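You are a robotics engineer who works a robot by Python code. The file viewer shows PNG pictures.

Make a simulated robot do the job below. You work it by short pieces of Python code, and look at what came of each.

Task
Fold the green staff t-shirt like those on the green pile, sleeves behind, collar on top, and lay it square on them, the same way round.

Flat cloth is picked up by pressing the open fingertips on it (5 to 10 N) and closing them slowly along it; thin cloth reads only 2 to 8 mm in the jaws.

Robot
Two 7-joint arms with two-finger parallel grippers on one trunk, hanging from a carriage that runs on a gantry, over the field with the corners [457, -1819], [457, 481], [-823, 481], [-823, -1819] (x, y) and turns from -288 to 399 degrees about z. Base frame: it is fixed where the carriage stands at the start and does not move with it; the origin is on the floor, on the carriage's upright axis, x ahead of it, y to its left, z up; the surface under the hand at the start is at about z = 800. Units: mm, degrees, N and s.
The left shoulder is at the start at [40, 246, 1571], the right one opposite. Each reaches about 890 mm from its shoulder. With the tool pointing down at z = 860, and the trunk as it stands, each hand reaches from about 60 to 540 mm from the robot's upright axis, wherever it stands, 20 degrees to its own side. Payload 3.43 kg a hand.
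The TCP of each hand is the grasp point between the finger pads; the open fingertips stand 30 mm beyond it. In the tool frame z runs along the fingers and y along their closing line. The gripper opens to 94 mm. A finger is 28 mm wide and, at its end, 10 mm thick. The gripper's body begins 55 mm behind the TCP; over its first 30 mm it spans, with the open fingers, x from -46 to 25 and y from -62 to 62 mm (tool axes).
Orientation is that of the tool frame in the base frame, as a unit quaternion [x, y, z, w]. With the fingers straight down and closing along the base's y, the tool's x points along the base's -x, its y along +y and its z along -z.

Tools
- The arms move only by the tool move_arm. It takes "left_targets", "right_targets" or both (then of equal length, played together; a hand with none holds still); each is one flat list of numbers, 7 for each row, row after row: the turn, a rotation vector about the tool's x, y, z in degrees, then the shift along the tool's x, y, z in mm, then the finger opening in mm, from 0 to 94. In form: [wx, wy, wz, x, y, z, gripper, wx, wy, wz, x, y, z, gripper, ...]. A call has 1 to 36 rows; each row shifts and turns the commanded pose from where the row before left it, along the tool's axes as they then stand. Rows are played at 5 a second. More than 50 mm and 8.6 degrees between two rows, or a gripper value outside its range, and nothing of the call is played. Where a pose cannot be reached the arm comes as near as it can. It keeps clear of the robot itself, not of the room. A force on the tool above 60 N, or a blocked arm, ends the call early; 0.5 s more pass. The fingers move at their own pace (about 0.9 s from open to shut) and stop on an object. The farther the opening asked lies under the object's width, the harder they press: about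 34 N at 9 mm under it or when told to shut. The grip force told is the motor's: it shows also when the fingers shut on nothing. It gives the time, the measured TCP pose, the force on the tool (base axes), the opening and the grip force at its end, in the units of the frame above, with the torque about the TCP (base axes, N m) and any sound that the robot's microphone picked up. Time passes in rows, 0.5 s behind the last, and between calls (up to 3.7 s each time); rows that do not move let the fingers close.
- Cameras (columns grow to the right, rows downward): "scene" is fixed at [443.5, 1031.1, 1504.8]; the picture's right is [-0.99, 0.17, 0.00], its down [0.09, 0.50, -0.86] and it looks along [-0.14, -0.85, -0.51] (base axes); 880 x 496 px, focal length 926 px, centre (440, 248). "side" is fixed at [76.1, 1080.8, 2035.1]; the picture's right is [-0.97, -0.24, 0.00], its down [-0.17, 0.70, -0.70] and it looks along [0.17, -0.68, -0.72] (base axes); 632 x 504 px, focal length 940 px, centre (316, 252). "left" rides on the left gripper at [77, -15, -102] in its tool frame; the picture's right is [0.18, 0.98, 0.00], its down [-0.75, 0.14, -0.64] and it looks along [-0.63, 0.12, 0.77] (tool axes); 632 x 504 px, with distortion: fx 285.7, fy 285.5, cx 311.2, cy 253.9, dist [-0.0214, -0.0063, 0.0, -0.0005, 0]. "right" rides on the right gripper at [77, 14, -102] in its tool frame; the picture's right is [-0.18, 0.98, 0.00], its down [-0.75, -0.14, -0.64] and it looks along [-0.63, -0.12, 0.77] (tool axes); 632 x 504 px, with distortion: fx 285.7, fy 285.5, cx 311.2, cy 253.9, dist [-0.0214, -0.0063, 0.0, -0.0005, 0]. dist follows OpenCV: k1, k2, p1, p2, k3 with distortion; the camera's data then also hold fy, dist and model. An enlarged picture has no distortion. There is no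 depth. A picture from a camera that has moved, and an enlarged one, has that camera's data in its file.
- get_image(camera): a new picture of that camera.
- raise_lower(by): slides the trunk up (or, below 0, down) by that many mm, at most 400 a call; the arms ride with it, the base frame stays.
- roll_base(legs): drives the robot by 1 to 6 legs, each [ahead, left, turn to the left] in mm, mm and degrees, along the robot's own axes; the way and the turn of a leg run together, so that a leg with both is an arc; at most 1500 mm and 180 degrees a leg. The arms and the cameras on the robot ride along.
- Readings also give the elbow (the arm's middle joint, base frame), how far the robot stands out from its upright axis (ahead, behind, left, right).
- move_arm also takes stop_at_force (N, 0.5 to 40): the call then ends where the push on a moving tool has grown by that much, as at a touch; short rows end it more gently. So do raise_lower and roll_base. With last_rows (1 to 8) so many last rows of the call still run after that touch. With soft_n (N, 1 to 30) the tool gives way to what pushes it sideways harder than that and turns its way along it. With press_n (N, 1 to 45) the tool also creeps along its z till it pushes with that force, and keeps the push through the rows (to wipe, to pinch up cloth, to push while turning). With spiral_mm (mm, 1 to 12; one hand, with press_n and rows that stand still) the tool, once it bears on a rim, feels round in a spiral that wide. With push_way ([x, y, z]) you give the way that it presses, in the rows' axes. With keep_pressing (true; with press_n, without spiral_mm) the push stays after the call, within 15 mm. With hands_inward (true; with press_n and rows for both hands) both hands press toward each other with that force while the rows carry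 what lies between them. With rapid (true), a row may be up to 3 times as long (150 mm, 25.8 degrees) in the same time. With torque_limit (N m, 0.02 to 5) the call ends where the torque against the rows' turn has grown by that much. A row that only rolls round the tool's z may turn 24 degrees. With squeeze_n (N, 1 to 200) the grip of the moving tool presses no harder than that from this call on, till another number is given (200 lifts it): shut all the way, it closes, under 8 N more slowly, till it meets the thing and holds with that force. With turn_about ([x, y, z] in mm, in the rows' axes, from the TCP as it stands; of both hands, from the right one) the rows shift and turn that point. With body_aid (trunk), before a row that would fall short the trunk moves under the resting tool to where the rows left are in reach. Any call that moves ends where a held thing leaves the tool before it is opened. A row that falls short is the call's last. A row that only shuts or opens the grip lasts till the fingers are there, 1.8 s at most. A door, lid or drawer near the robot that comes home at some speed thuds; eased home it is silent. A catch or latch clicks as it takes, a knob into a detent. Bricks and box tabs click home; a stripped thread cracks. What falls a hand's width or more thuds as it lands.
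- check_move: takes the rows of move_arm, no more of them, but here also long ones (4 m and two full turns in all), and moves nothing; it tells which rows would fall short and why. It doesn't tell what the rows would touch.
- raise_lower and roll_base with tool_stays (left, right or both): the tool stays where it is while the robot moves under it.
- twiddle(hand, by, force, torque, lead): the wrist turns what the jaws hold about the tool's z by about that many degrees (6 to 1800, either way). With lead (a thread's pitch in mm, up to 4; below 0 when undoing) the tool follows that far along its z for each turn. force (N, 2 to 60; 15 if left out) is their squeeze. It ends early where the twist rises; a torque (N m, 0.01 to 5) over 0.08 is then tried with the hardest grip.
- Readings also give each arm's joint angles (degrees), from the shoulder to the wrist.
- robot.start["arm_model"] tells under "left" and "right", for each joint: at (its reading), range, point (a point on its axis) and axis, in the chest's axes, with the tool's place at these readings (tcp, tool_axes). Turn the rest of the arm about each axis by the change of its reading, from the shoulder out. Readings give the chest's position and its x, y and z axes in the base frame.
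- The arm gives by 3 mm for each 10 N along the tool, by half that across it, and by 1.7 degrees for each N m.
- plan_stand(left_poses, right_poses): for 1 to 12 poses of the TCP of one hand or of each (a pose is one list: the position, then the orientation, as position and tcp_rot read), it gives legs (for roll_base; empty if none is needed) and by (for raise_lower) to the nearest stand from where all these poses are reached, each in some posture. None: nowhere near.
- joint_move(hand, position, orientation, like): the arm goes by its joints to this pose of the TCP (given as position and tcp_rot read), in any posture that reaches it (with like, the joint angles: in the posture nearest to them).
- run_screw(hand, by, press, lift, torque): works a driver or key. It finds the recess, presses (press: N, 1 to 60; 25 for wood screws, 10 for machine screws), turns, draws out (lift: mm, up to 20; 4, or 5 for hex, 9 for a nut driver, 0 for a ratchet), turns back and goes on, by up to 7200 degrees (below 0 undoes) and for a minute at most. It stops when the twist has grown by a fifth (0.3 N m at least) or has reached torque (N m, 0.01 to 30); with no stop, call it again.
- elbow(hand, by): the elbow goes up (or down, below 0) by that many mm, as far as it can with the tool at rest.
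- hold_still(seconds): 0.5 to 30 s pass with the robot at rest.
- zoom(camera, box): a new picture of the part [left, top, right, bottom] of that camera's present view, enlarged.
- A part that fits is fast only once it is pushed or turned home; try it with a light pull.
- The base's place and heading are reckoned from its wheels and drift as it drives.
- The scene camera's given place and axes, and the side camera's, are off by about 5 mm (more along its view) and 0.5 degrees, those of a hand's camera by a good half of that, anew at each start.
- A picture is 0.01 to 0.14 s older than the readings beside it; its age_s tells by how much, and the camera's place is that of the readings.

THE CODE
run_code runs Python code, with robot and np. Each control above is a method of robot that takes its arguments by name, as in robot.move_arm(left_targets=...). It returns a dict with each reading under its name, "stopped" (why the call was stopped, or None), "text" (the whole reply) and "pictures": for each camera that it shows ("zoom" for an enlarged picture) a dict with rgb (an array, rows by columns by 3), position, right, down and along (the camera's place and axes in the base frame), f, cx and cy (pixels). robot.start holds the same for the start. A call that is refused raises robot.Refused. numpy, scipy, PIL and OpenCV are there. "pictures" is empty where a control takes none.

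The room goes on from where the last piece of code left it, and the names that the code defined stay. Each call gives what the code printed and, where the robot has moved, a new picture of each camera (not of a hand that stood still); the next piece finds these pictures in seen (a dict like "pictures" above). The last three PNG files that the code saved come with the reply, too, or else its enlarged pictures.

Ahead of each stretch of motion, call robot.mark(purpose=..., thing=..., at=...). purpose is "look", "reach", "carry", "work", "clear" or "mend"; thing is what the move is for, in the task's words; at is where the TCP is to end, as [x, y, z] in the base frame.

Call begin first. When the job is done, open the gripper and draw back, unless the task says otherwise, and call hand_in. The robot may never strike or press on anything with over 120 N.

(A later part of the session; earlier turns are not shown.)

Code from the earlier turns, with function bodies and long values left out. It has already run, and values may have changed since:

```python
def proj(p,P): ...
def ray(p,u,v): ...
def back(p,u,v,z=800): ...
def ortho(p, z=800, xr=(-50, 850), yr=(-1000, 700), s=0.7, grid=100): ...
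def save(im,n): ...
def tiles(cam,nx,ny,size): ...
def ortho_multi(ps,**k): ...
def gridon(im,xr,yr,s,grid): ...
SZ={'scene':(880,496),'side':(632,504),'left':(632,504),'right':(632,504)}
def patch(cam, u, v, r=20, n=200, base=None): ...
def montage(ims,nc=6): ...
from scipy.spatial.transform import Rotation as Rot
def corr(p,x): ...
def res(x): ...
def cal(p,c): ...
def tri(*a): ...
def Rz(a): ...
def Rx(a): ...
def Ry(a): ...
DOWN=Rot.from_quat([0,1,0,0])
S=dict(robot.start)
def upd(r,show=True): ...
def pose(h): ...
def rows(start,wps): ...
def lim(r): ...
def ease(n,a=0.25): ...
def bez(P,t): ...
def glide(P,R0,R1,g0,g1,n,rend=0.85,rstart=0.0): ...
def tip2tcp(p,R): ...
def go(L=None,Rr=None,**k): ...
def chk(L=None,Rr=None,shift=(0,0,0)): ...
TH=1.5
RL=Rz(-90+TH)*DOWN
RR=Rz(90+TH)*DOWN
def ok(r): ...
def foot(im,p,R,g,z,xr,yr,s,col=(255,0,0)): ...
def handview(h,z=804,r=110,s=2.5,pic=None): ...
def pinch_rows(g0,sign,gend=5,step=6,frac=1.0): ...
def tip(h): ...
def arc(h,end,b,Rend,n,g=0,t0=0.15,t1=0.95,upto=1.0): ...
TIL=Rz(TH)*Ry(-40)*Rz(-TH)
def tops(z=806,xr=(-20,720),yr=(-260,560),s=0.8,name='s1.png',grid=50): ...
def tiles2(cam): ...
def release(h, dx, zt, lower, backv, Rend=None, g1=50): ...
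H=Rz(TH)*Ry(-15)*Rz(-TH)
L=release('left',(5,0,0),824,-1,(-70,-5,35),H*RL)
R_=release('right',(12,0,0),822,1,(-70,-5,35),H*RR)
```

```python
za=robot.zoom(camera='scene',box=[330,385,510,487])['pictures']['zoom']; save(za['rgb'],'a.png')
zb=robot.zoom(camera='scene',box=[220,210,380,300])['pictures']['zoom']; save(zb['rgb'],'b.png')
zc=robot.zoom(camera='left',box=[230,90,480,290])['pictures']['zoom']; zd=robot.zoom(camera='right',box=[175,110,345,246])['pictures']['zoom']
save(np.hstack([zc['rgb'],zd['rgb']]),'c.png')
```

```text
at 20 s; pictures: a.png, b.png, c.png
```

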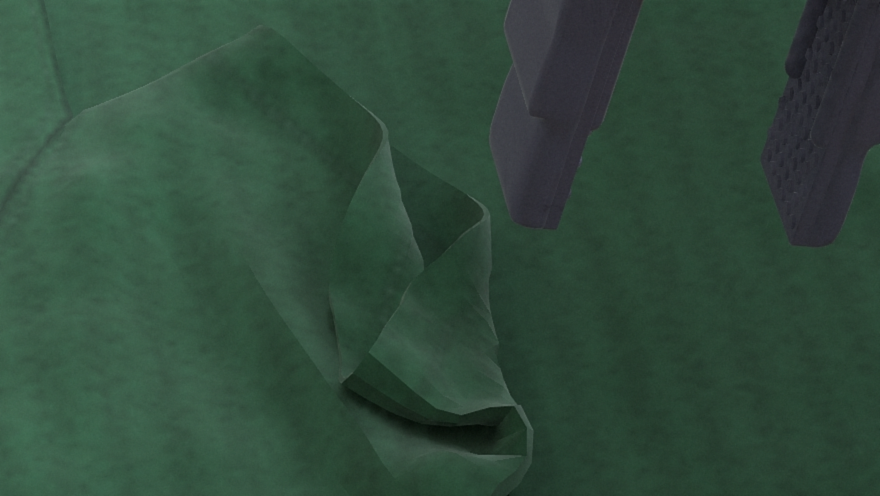

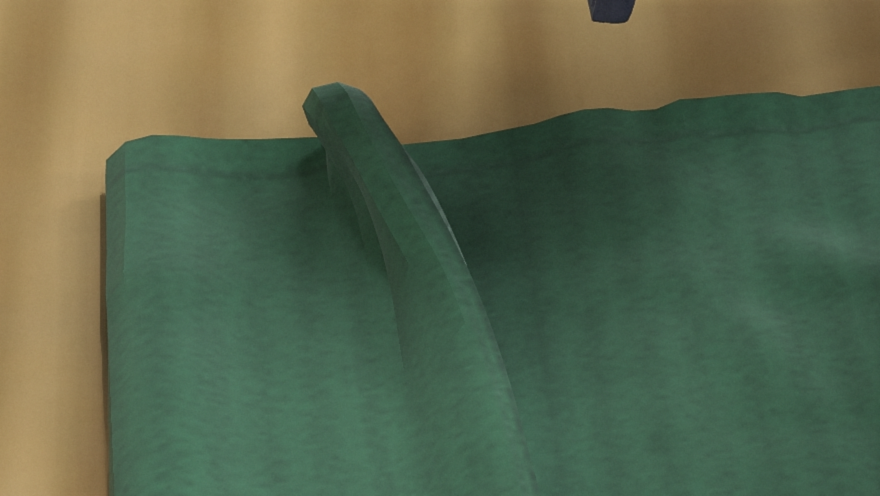

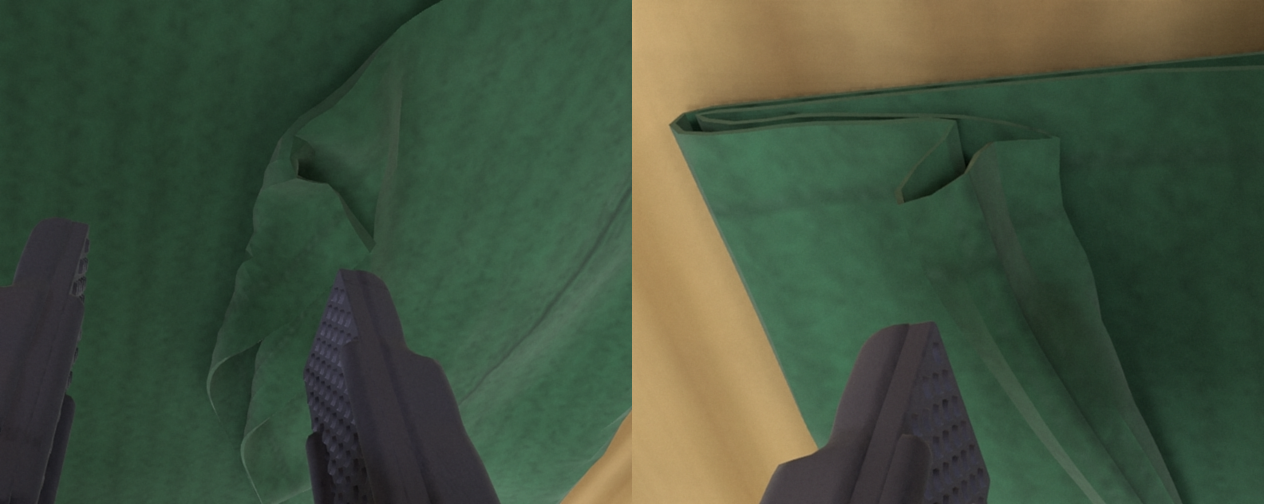

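```python
A,B,C,D=cal(za,'scene'),cal(zb,'scene'),cal(zc,'left'),cal(zd,'right')
print('sleeve tip',tri((A,343,383),(C,373,252)))
print('loop',tri((A,520,407),(C,295,150)))
print('cuff loops',tri((A,487,207),(C,212,400)),tri((A,386,128),(C,247,470)))
print('pleat',tri((B,305,103),(D,903-632,201)),tri((B,340,84),(D,985-632,146)))
print('fold corner',tri((B,107,160),(D,672-632,126)))
save(np.hstack([handview('left',810),handview('right',810)]),'h.png')
```

```text
sleeve tip (array([368. , 315.6, 817.8]), [array([-6.1, -9.8]), array([-3.3, -7.8])])
loop (array([331.8, 342.5, 826.5]), [array([3.7, 4.2]), array([2.4, 3.8])])
cuff loops (array([328.6, 261.8, 818.1]), [array([ -9.1, -22.6]), array([ -4.8, -16.1])]) (array([347.1, 235.7, 823.7]), [array([ -5.5, -28.3]), array([ -2.5, -18.5])])
pleat (array([ 484.5, -189.6,  826.2]), [array([1.7, 1. ]), array([-2.8,  0. ])]) (array([ 471.3, -198. ,  824.6]), [array([15.7,  5.9]), array([-26.6,   0.4])])
fold corner (array([ 539.8, -199.6,  808.8]), [array([-1. , -0.4]), array([1.7, 0. ])])
at 20 s; pictures: h.png
```

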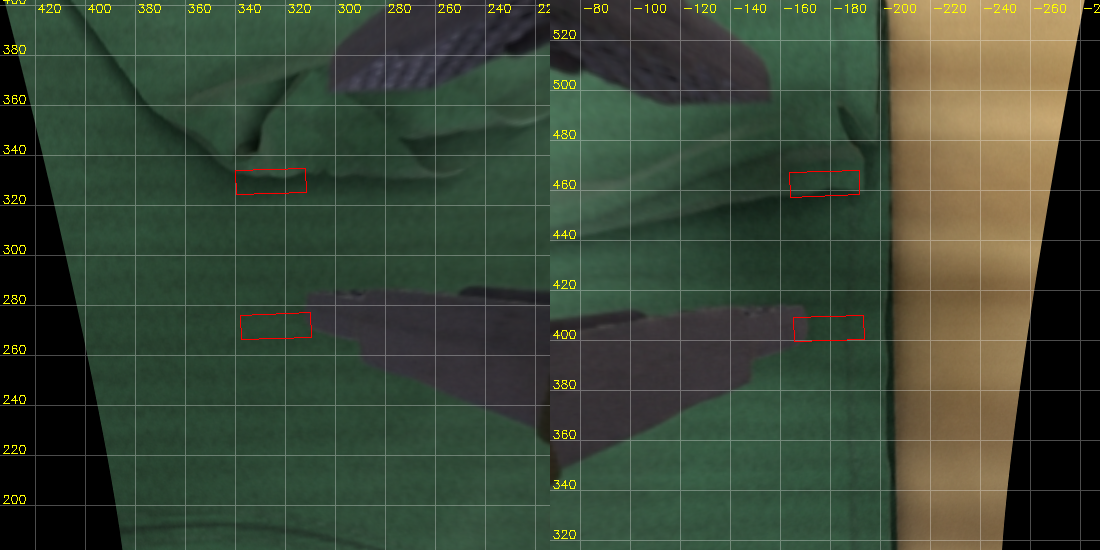

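```python
pL,qL=pose('left'); pR,qR=pose('right')
def line(a,b,R,g,n): return [(np.array(a,float)+(np.array(b,float)-a)*(i+1)/n,R,g) for i in range(n)]
aL=np.array([364,316,842.]); aR=np.array([478,-180,842.])
L=glide([pL,[372,316,890],aL],qL,RL,50,50,6,rend=0.7)+line(aL,[262,314,842],RL,50,7)+[((245,315,852),RL,50),((232,316,868),RL,50)]
R_=glide([pR,[484,-180,885],aR],qR,RR,50,50,6,rend=0.7)+line(aR,[398,-182,842],RR,50,7)+[((383,-183,852),RR,50),((370,-184,868),RR,50)]
if ok(chk(L,R_)):
    robot.mark(purpose='work',thing='green staff t-shirt: smooth the far sleeve tip and hem',at=[232,316,868])
    go(L,R_); tops()
```

```text
every row is in reach
{'left_targets': (15, np.float64(3.6), np.float64(20.7)), 'right_targets': (15, np.float64(3.6), np.float64(20.6))}
t 23.6 stopped None base [145.7, 77.8, 0.2] chest [145.2, 77.6, 1421.1]
  left [232.7, 314.9, 867.4] [0.697, 0.717, -0.001, 0.001] F [-0.5, -0.3, -0.7] gap 50.0 0.0 q [-51.8, 35.2, -15.5, 127.1, -20.0, -66.5, -32.7] el [-18.0, 512.0, 1223.0]
  right [370.3, -184.6, 868.7] [0.716, -0.698, -0.001, -0.002] F [-3.9, -2.2, -1.6] gap 49.8 0.0 q [-27.3, -3.7, 18.5, 115.2, -71.3, -84.2, -38.2] el [56.0, -157.0, 1107.0]
at 24 s; pictures: scene, right, left, side, s1.png
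```

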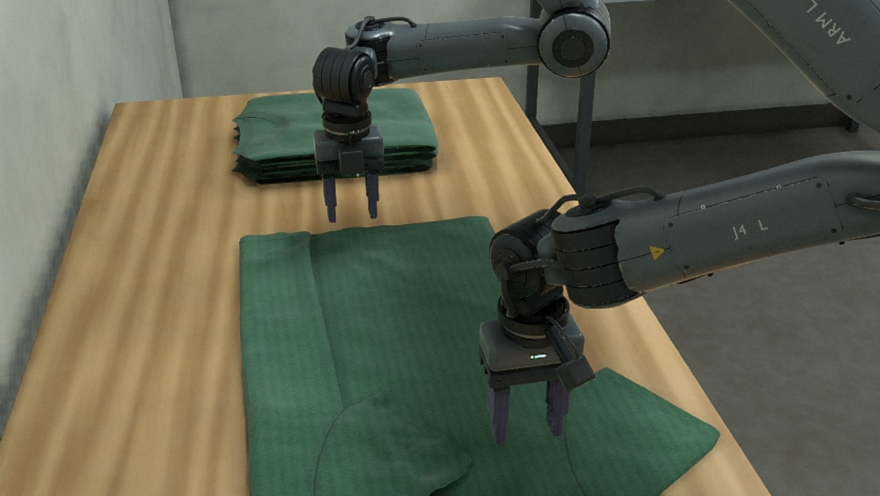

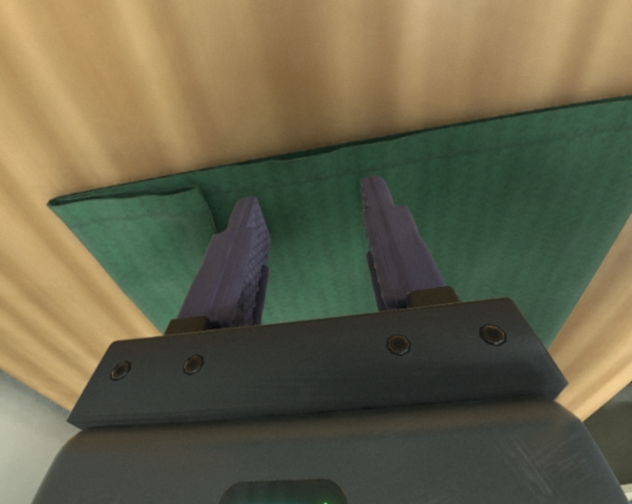

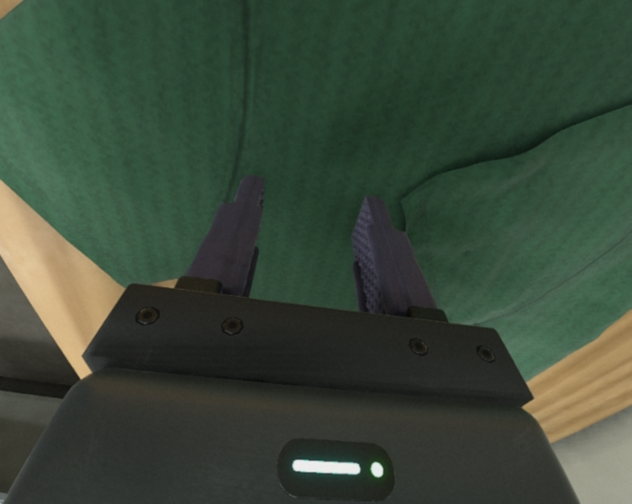

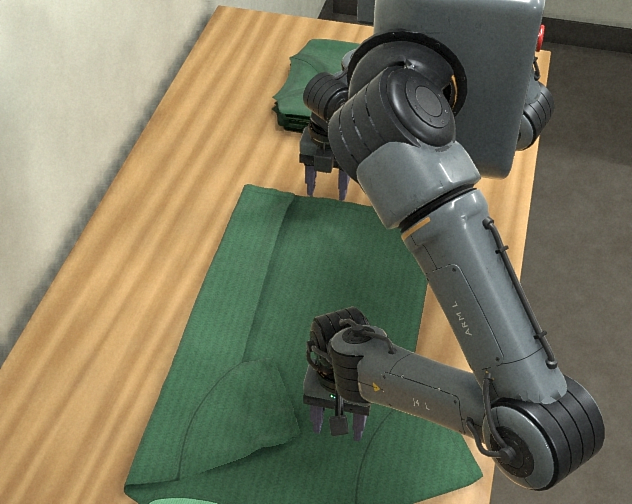

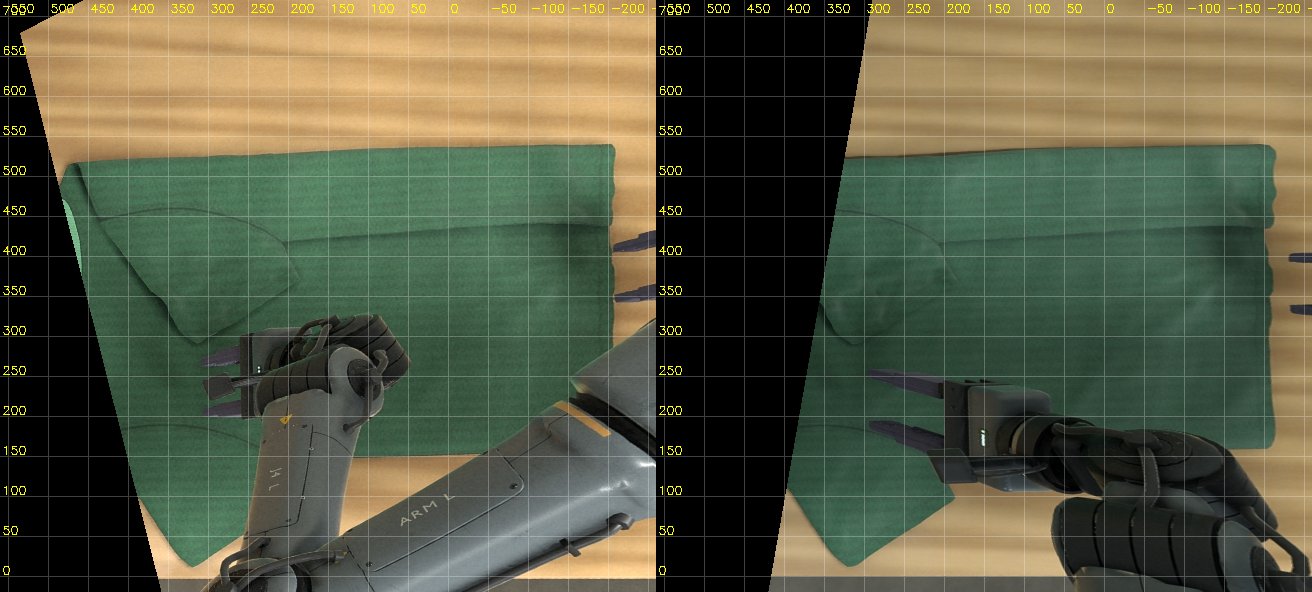

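```python
TIL2=Rz(TH)*Ry(35)*Rz(-TH); H2=Rz(TH)*Ry(17)*Rz(-TH)
L=[((53,316,832),RL,50),((75,316,832),RL,0),((243,320,980),H2*RL,0),(tip2tcp((410,325,826),TIL2*RL),TIL2*RL,0),((400,315,890),RL,50),((530,315,845),RL,50)]
R_=[((196,-185,832),RR,50),((218,-185,832),RR,0),((262,-184,895),H2*RR,0),(tip2tcp((305,-183,826),TIL2*RR),TIL2*RR,0),((320,-185,890),RR,50),((410,-185,845),RR,50)]
if ok(chk(L,R_,(-178,0,0))):
    robot.mark(purpose='reach',thing='green staff t-shirt: near sleeve and near hem corner',at=[53,316,868])
    upd(robot.roll_base(legs=[[-178,0,0]]))
    save(np.hstack([handview('left',804,pic=robot.get_image(camera='left')['pictures']['left']),handview('right',804,pic=robot.get_image(camera='right')['pictures']['right'])]),'h.png')
```

```text
left hand would fall short: row 4 (row 4: joint 3 at its end (1 is at the shoulder); short by 16.0 mm and 1.0 degrees; another posture of the arm reaches the last pose; with body_aid the robot looks for a place from which the rows are in reach)
at 24 s; pictures: scene, side
```

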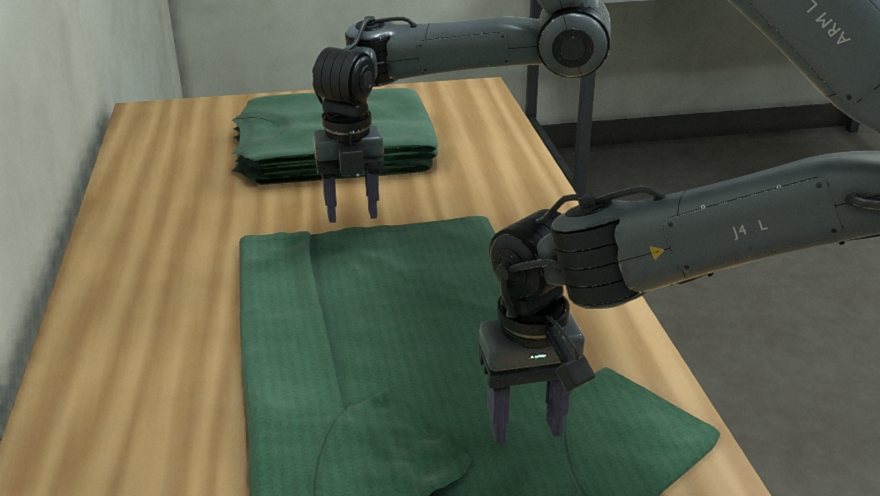

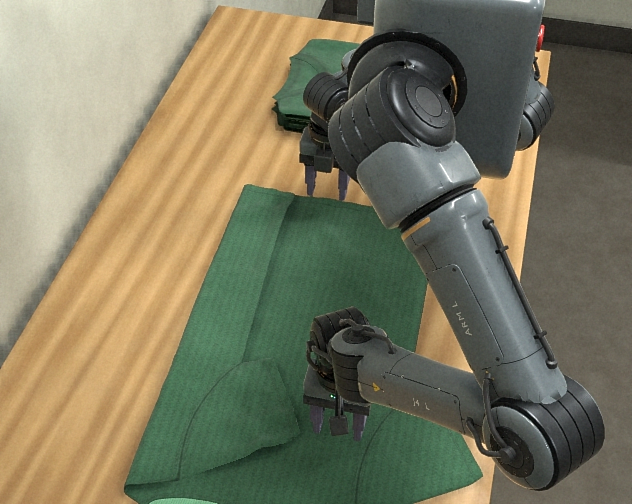

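```python
def T2(a): return Rz(TH)*Ry(a)*Rz(-TH)
for dx in(-178,-150):
  for a in(30,25,20,15):
    L=[((53,316,832),RL,50),((75,316,832),RL,0),((120,318,930),T2(a*0.1)*RL,0),((243,320,980),T2(a*0.35)*RL,0),((370,322,930),T2(a*0.7)*RL,0),(tip2tcp((410,325,826),T2(a)*RL),T2(a)*RL,0),((400,315,890),RL,50),((530,315,845),RL,50)]
    print(dx,a,end=' '); r=chk(L,None,(dx,0,0))
```

```text
-178 30 every row is in reach
-178 25 every row is in reach
-178 20 every row is in reach
-178 15 every row is in reach
-150 30 every row is in reach
-150 25 every row is in reach
-150 20 every row is in reach
-150 15 every row is in reach
at 24 s; pictures: scene, side
```

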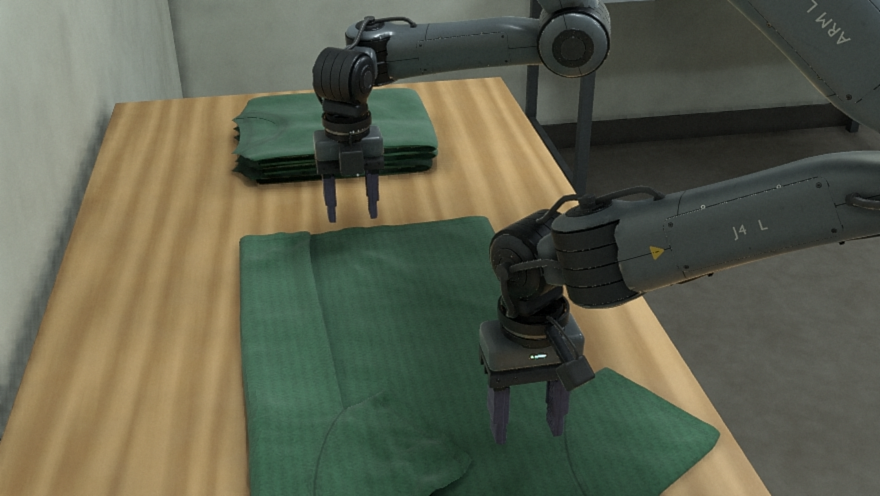

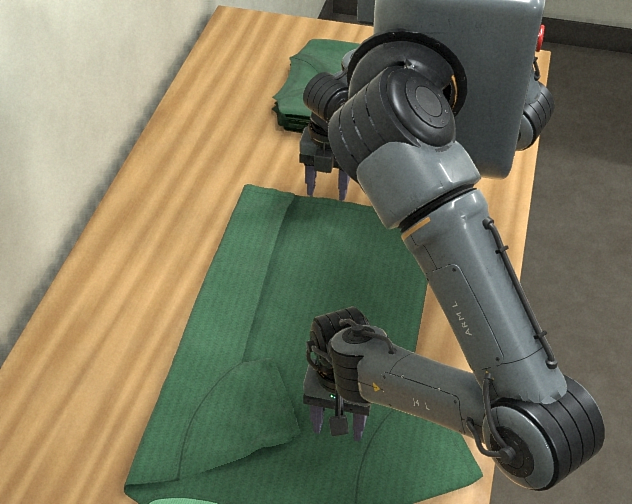

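```python
robot.mark(purpose='reach',thing='green staff t-shirt: near sleeve and near hem corner',at=[55,316,868])
upd(robot.roll_base(legs=[[-175,0,0]]))
def hv2(z=804,r=110,s=2.5):
    ims=[handview(h,z,r,s,pic=robot.get_image(camera=h)['pictures'][h]) for h in('left','right')]
    n=min(i.shape[0] for i in ims); save(np.hstack([i[:n] for i in ims]),'h.png')
hv2()
```

```text
t 25.6 stopped None base [-29.2, 74.7, 0.2] chest [-30.9, 77.4, 1421.1]
  left [55.1, 314.6, 867.5] [0.696, 0.718, -0.001, 0.001] F [-0.2, -0.5, -0.5] gap 50.0 0.1 q [-51.7, 35.4, -15.8, 127.2, -19.6, -66.5, -32.8] el [-196.0, 512.0, 1223.0]
  right [195.1, -183.5, 868.2] [0.717, -0.697, -0.001, -0.002] F [0.0, -1.9, 0.3] gap 49.8 0.1 q [-27.4, -3.4, 18.2, 115.2, -71.2, -84.0, -38.0] el [-119.0, -159.0, 1107.0]
at 26 s; pictures: scene, right, left, side, h.png
```

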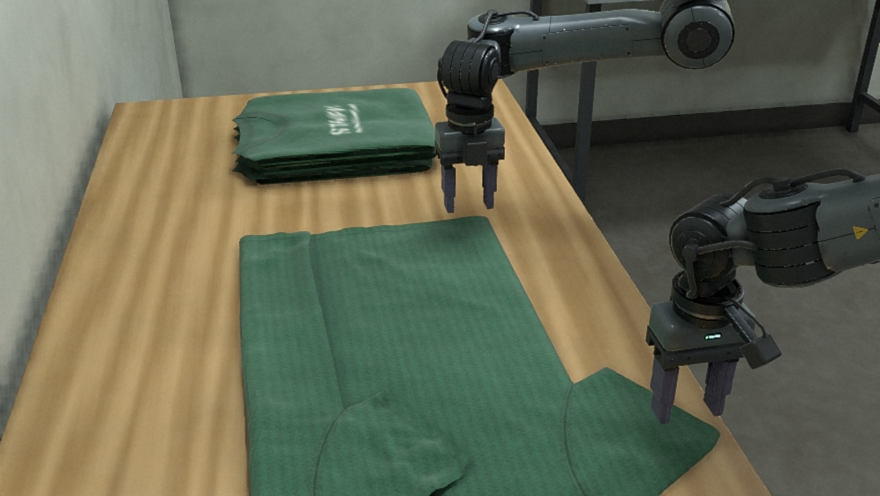

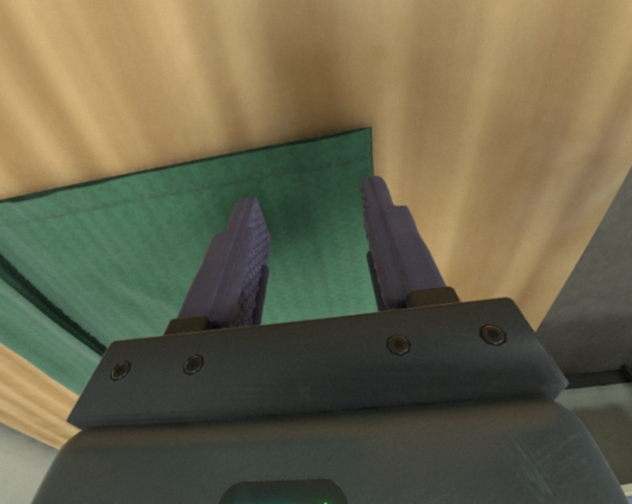

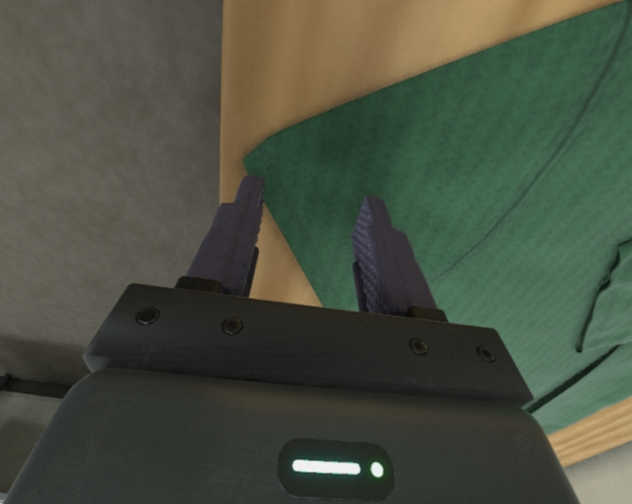

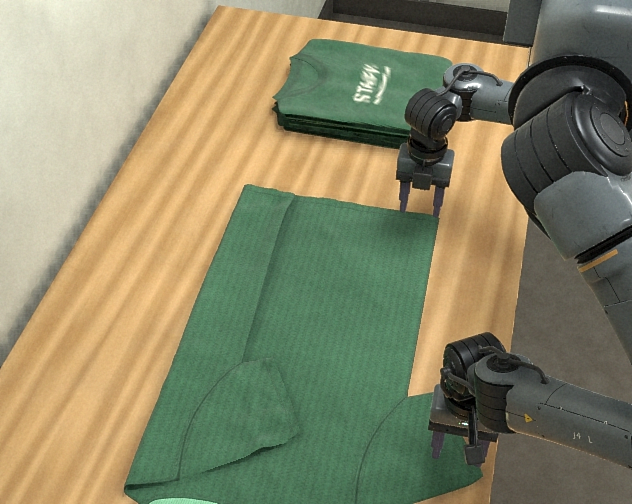

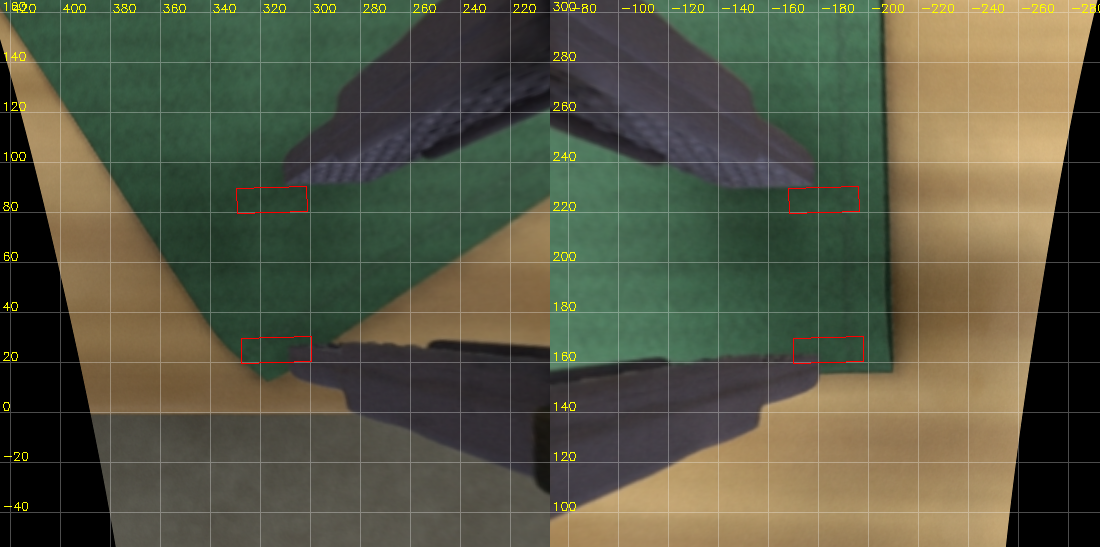

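```python
robot.mark(purpose='reach',thing='green staff t-shirt: pinch near sleeve and near hem corner',at=[75,315,832])
go([((54.5,315,855),RL,50),((54,315,842),RL,50),((54,315,835),RL,50)],[((193.5,-184,855),RR,50),((192.5,-185,842),RR,50),((192.5,-185,835),RR,50)])
st=[0,0,0,0,0,0,50]*3
r=upd(robot.move_arm(left_targets=st+pinch_rows(50,1,frac=1.1)+[0]*7,right_targets=st+pinch_rows(50,-1,frac=1.1)+[0]*7,press_n=7))
save(np.hstack([robot.zoom(camera=h,box=[210,110,410,270])['pictures']['zoom']['rgb'] for h in('left','right')]),'z.png')
tops()
```

```text
{'left_targets': (3, np.float64(0.3), np.float64(13.0)), 'right_targets': (3, np.float64(0.3), np.float64(13.3))}
t 27.0 stopped None base [-29.6, 74.7, 0.2] chest [-31.4, 77.4, 1421.1]
  left [53.5, 315.5, 834.8] [0.698, 0.716, -0.001, 0.001] F [-0.4, -2.4, 2.5] gap 50.0 0.1 q [-47.8, 36.6, -21.0, 120.9, -14.0, -63.1, -35.4] el [-181.0, 516.0, 1212.0]
  right [191.8, -185.1, 834.8] [0.717, -0.697, -0.001, -0.001] F [-2.9, -3.6, 0.4] gap 49.8 0.1 q [-29.1, 12.1, 4.7, 110.2, -57.2, -74.5, -33.3] el [-123.0, -243.0, 1117.0]
t 29.8 stopped None base [-29.6, 74.7, 0.2] chest [-31.6, 77.5, 1421.1]
  left [78.5, 316.3, 832.6] [0.698, 0.716, -0.002, 0.001] F [-3.5, 0.1, 7.2] gap 3.6 34.0 q [-45.1, 32.0, -16.1, 119.5, -23.3, -65.0, -33.2] el [-179.0, 495.0, 1194.0]
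  right [216.7, -184.2, 832.4] [0.717, -0.697, 0.001, 0.001] F [-2.4, -2.0, 5.4] gap 5.2 6.6 q [-24.7, 10.5, 5.3, 107.0, -58.9, -76.3, -33.7] el [-100.0, -234.0, 1106.0]
at 30 s; pictures: scene, right, left, side, z.png, s1.png
```

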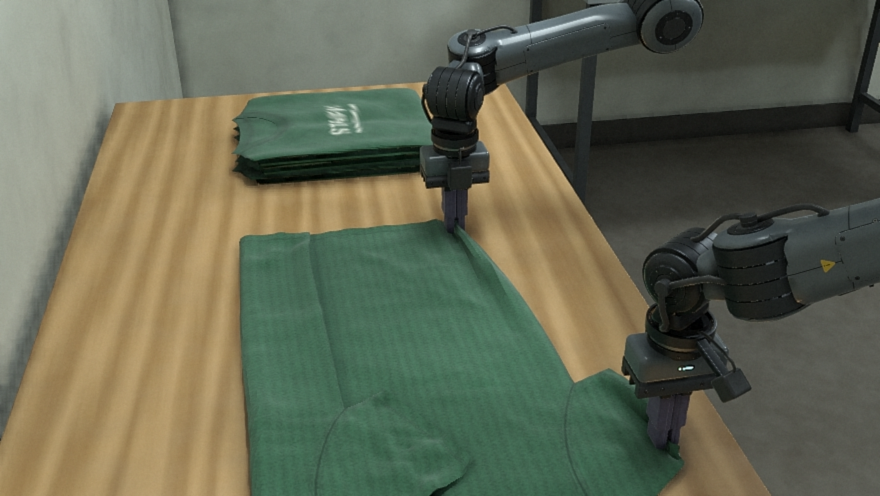

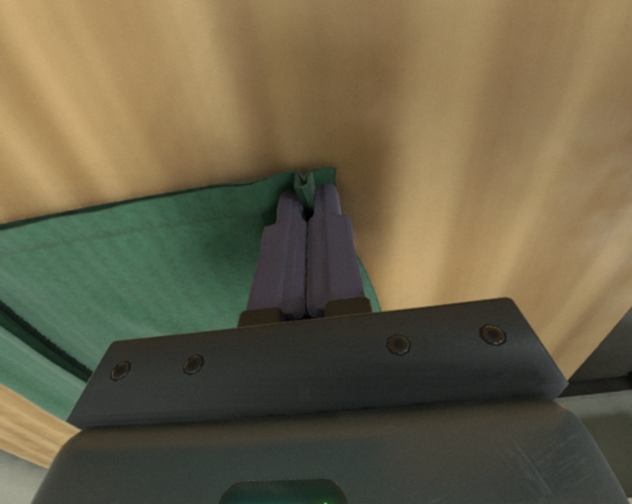

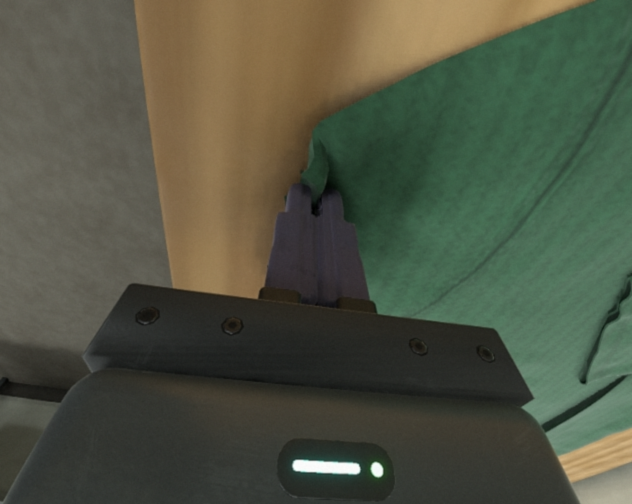

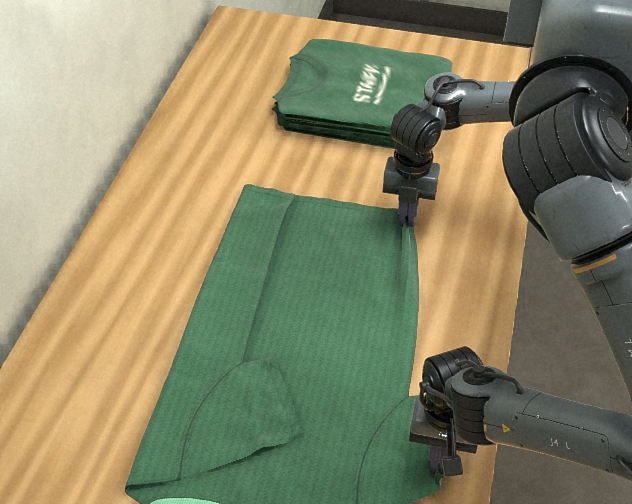

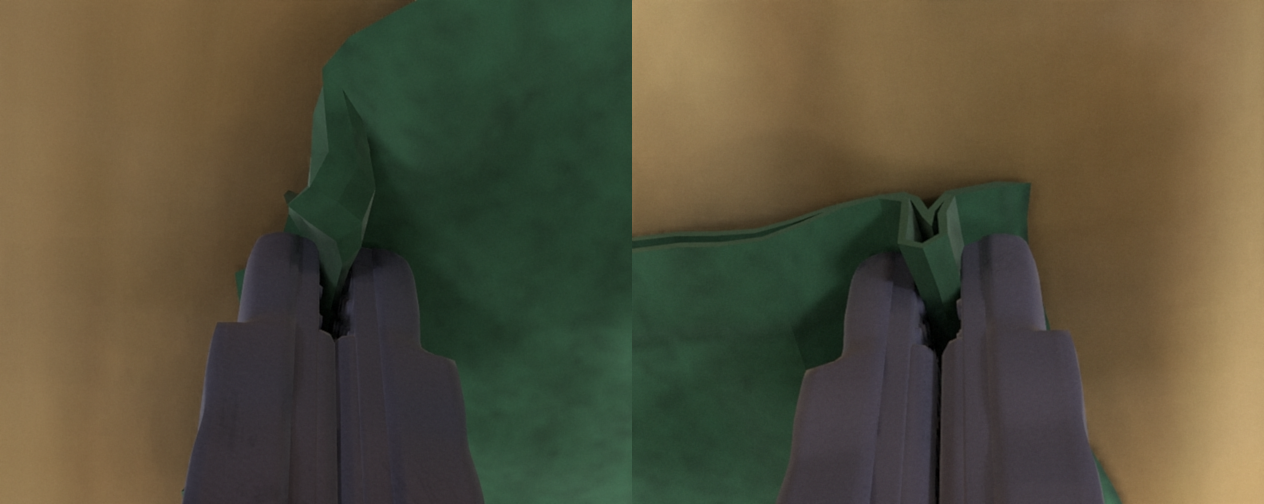

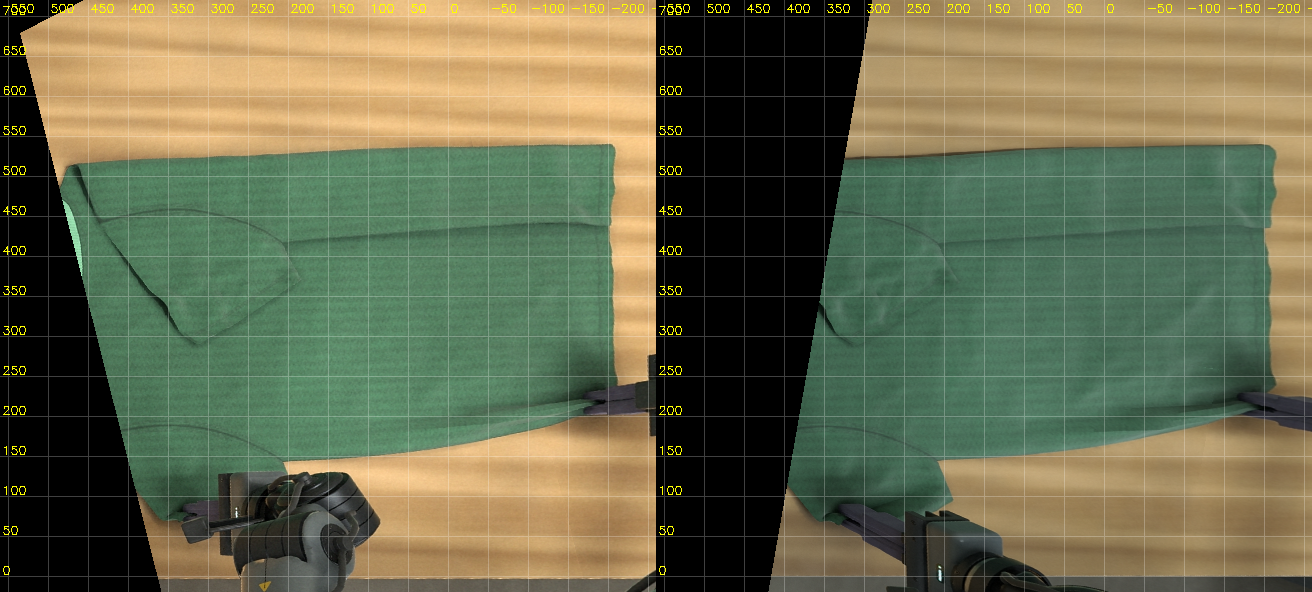

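```python
L=arc('left',(404,324,832),138,T2(25)*RL,18)
R_=arc('right',(308,-181,828),52,T2(25)*RR,18)
if ok(chk(L,R_)):
    robot.mark(purpose='work',thing='green staff t-shirt: fold near side and sleeve onto the back',at=[float(v) for v in L[-1][0]])
    go(L,R_); tops(); print(tip('left'),tip('right'))
```

```text
every row is in reach
{'left_targets': (18, np.float64(2.1), np.float64(33.7)), 'right_targets': (18, np.float64(2.1), np.float64(12.7))}
t 39.1 stopped None base [-29.6, 74.7, 0.2] chest [-31.5, 77.4, 1420.8]
  left [416.6, 325.1, 858.0] [0.681, 0.701, -0.152, -0.15] F [-0.3, -1.5, 2.1] gap 3.6 34.2 q [69.0, 16.1, -122.0, 47.5, -68.3, 23.3, 36.2] el [312.0, 394.0, 1286.0]
  right [320.7, -180.9, 852.7] [0.699, -0.682, -0.152, 0.152] F [-0.2, -1.9, -1.4] gap 4.7 4.6 q [59.8, 34.4, -103.2, 74.6, -73.3, -0.2, 39.5] el [264.0, -333.0, 1265.0]
[404.08986277 324.83608216 830.73414564] [ 308.1044361  -181.05505039  825.47266577]
at 39 s; pictures: scene, right, left, side, s1.png
```

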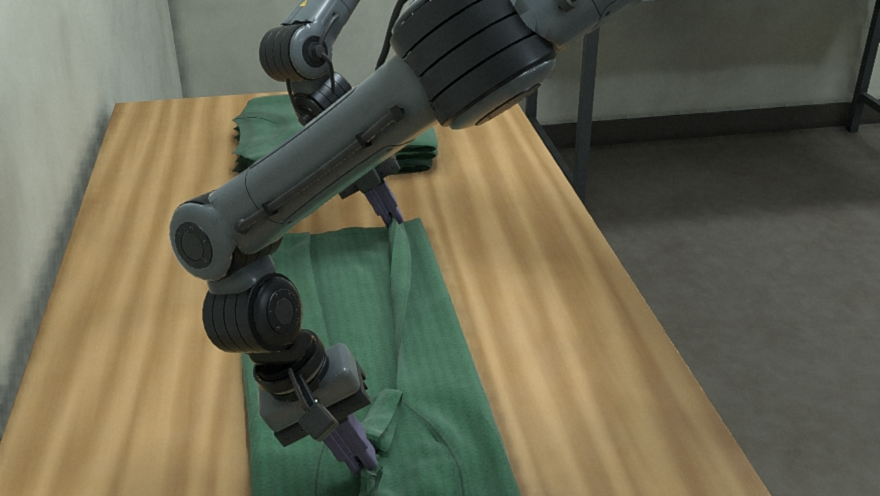

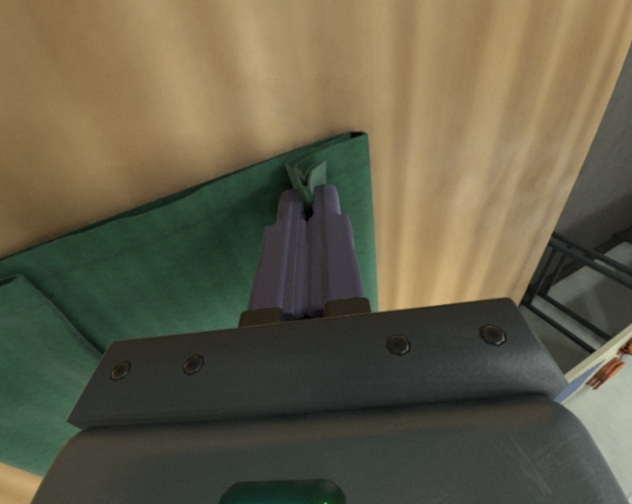

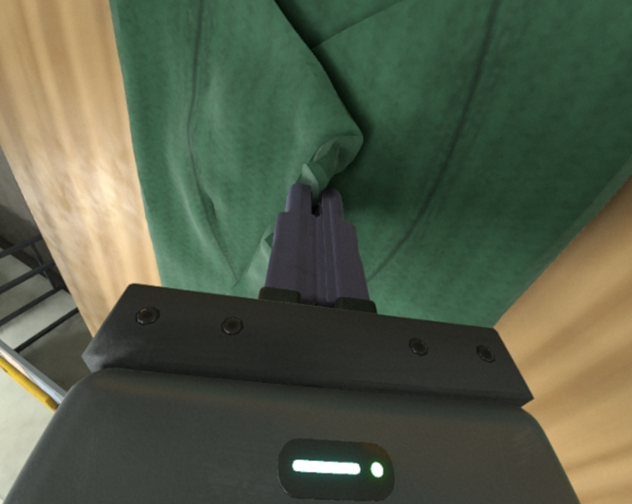

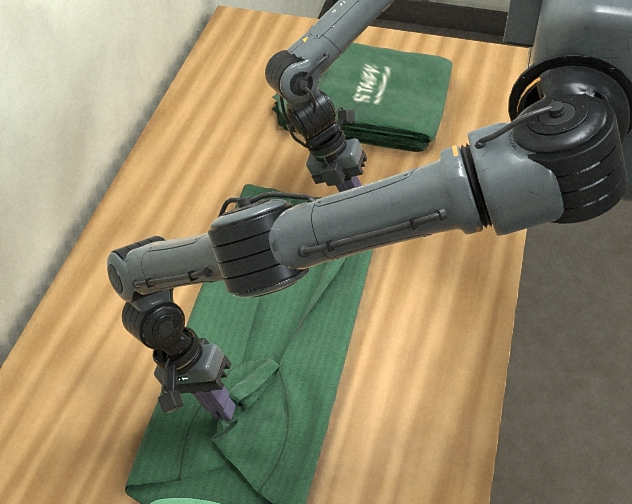

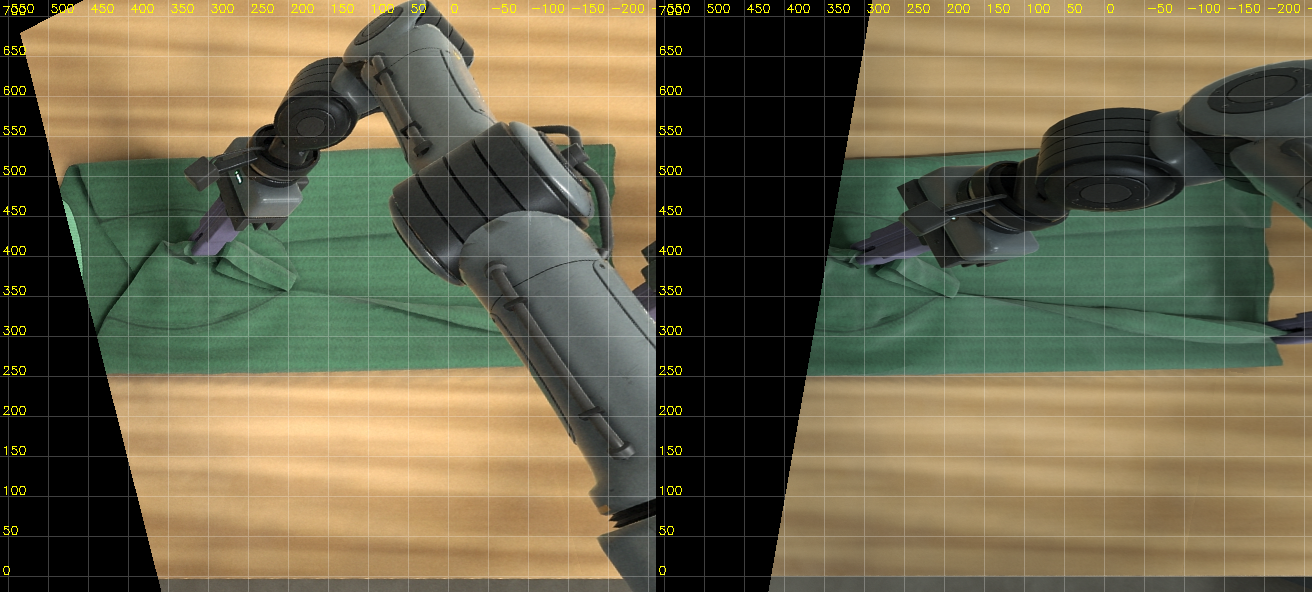

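```python
def rel_sweep(h,Rv,zs,xend,ys,n=7):
    p=tip(h); R=pose(h)[1]; w=(R.inv()*Rv).as_rotvec(); out=[]
    for f,g,dx,dz in[(0,0,-2,-2),(0.15,22,-2,-1),(0.4,45,0,2),(0.7,60,3,2),(1,60,5,0)]:
        Q=R*Rot.from_rotvec(w*f); out.append((tip2tcp(p+[dx,0,dz],Q),Q,g))
    a=np.array([p[0]+5,ys,zs+30]); out.append(((out[-1][0]+a)/2,Rv,60)); out.append((a,Rv,60))
    b=np.array([xend+30,ys+2,zs+30]); out+=line(a,b,Rv,60,n)
    out+=[(b+[6,0,12],Rv,60),(b+[8,0,35],Rv,60)]
    return out
L=rel_sweep('left',RL,817,485,322); R_=rel_sweep('right',RR,812,370,-186)
if ok(chk(L,R_)):
    robot.mark(purpose='work',thing='green staff t-shirt: let go and smooth the near sleeve tip and hem',at=[float(v) for v in L[-1][0]])
    go(L,R_); tops()
```

```text
every row is in reach
{'left_targets': (16, np.float64(7.4), np.float64(23.1)), 'right_targets': (16, np.float64(7.4), np.float64(23.1))}
t 43.1 stopped None base [-29.5, 74.7, 0.2] chest [-31.5, 77.4, 1420.8]
  left [523.7, 323.6, 881.4] [0.697, 0.717, -0.003, -0.004] F [0.2, 0.4, 0.2] gap 60.0 0.1 q [71.8, 21.9, -113.6, 53.9, -56.1, 3.2, 37.9] el [312.0, 425.0, 1308.0]
  right [407.6, -183.6, 877.0] [0.716, -0.698, -0.002, 0.002] F [-0.5, -2.3, -1.4] gap 59.9 0.2 q [63.4, 41.7, -101.9, 85.4, -58.7, -17.0, 39.9] el [252.0, -370.0, 1293.0]
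at 43 s; pictures: scene, right, left, side, s1.png
```

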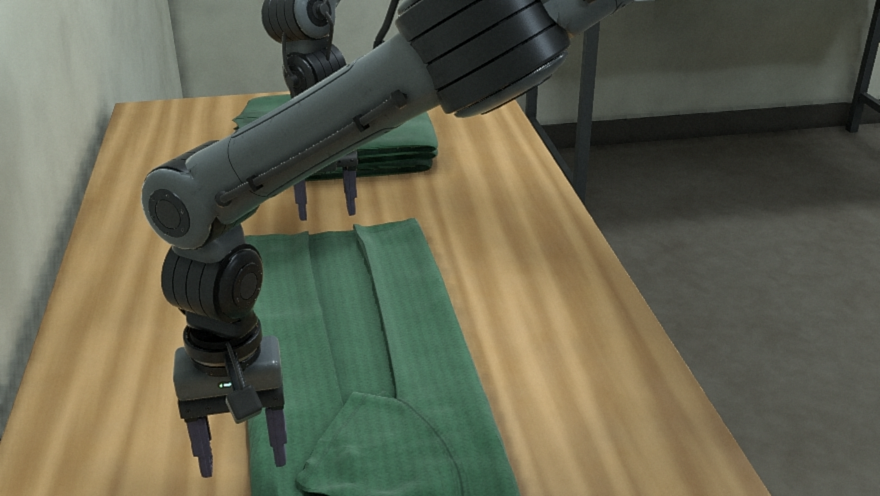

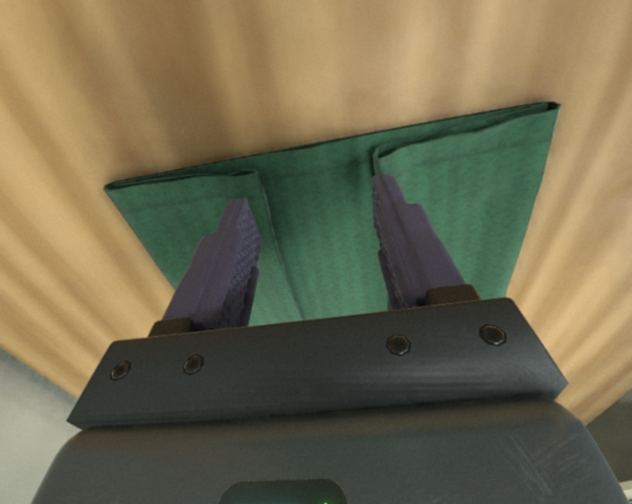

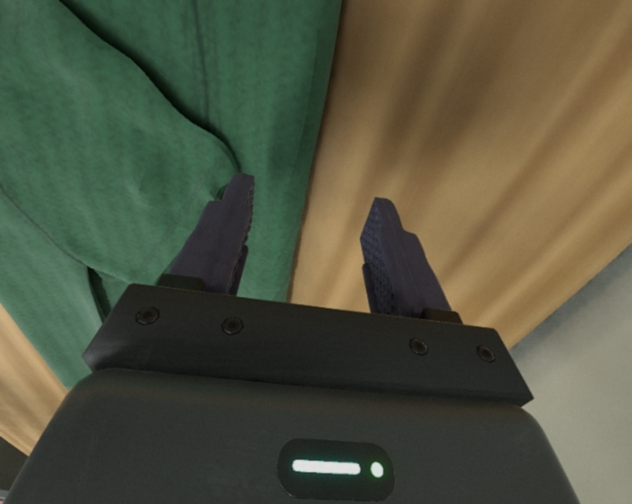

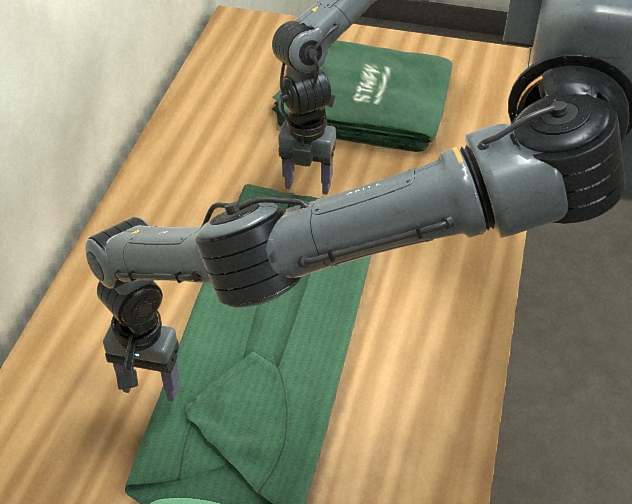

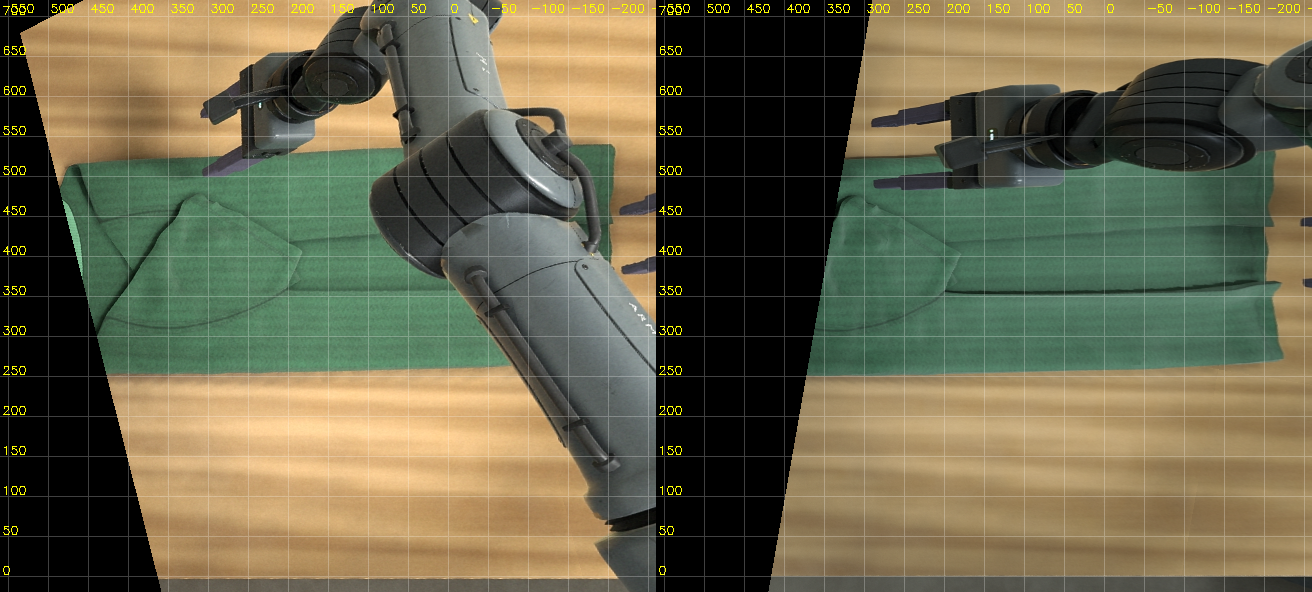

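```python
def basepose():
    c=np.array(S['chest position'],float); ax=np.array(S['chest axes']); 
    return np.array([c[0],c[1],S['robot x, y, heading'][2],c[2]])
def xf(W,b):
    n=basepose(); Q=Rz(n[2]-b[2]); o=np.array([n[0],n[1],n[3]]); ob=np.array([b[0],b[1],b[3] if len(b)>3 else n[3]])
    return [(o+Q.apply(np.array(p,float)-ob),Q*R,g) for p,R,g in W]
def T3(a): return Rz(TH)*Rx(a)*Rz(-TH)
HL=Rz(180+TH)*DOWN; HR=Rz(TH)*DOWN
print(HL.apply([1,0,0]),HR.apply([1,0,0]),(T3(-20)*HL).apply([0,0,1]))
def half(xs,R):
    a=[((xs,-160,870),R,56),((xs,-160,834),R,56),((xs,-135,834),R,0),((xs-2,-70,970),R,0),((xs-4,30,1060),T3(-8)*R,0)]
    b=[((xs-10,240,1060),T3(-8)*R,0),((xs-12,340,970),T3(-15)*R,0),((xs-14,410,865),T3(-20)*R,0),((xs-14,410,852),R,60),((xs-16,500,852),R,60),((xs-16,500,900),R,60)]
    c=[((xs+10,175,880),R,70),((xs+10,175,840),R,70)]
    return a,b+c
for B1,B2 in[((160,270,-60),(160,480,-60)),((120,260,-50),(120,470,-50)),((200,270,-70),(200,480,-70))]:
    a,b=half(490,HL); c,d=half(315,HR)
    print(B1,end=' '); chk(xf(a,B1)+xf(b,B2),xf(c,B1)+xf(d,B2))
cr=cal(robot.get_image(camera='right')['pictures']['right'],'right')
save(ortho(cr,z=807,xr=(230,580),yr=(-260,-60),s=2.5,grid=20),'h.png')
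```

```text
[0.99965732 0.02617695 0.        ] [-0.99965732 -0.02617695  0.        ] [ 0.00895304 -0.34190294 -0.93969262]
(160, 270, -60) right hand would fall short: row 8, 9, 10, 11 (row 8: joint 2, 5 at its end (1 is at the shoulder); short by 116.0 mm and 5.0 degrees; another posture of the arm reaches the last pose; with body_aid the robot looks for a place from which the rows are in reach)
(120, 260, -50) left hand would fall short: row 8 (row 8: the arm would meet the robot's body; short by 106.0 mm and 4.0 degrees; another posture of the arm reaches the last pose; with body_aid the robot looks for a place from which the rows are in reach)
right hand would fall short: row 8, 9, 10, 11 (row 8: the arm would meet the other arm; short by 108.0 mm and 4.0 degrees; another posture of the arm reaches the last pose; with body_aid the robot looks for a place from which the rows are in reach)
(200, 270, -70) right hand would fall short: row 7, 8, 9, 10, 11 (row 7: the arm would meet the robot's body; short by 18.0 mm and 1.0 degrees; another posture of the arm reaches the last pose; with body_aid the robot looks for a place from which the rows are in reach)
at 43 s; pictures: scene, side, h.png
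```

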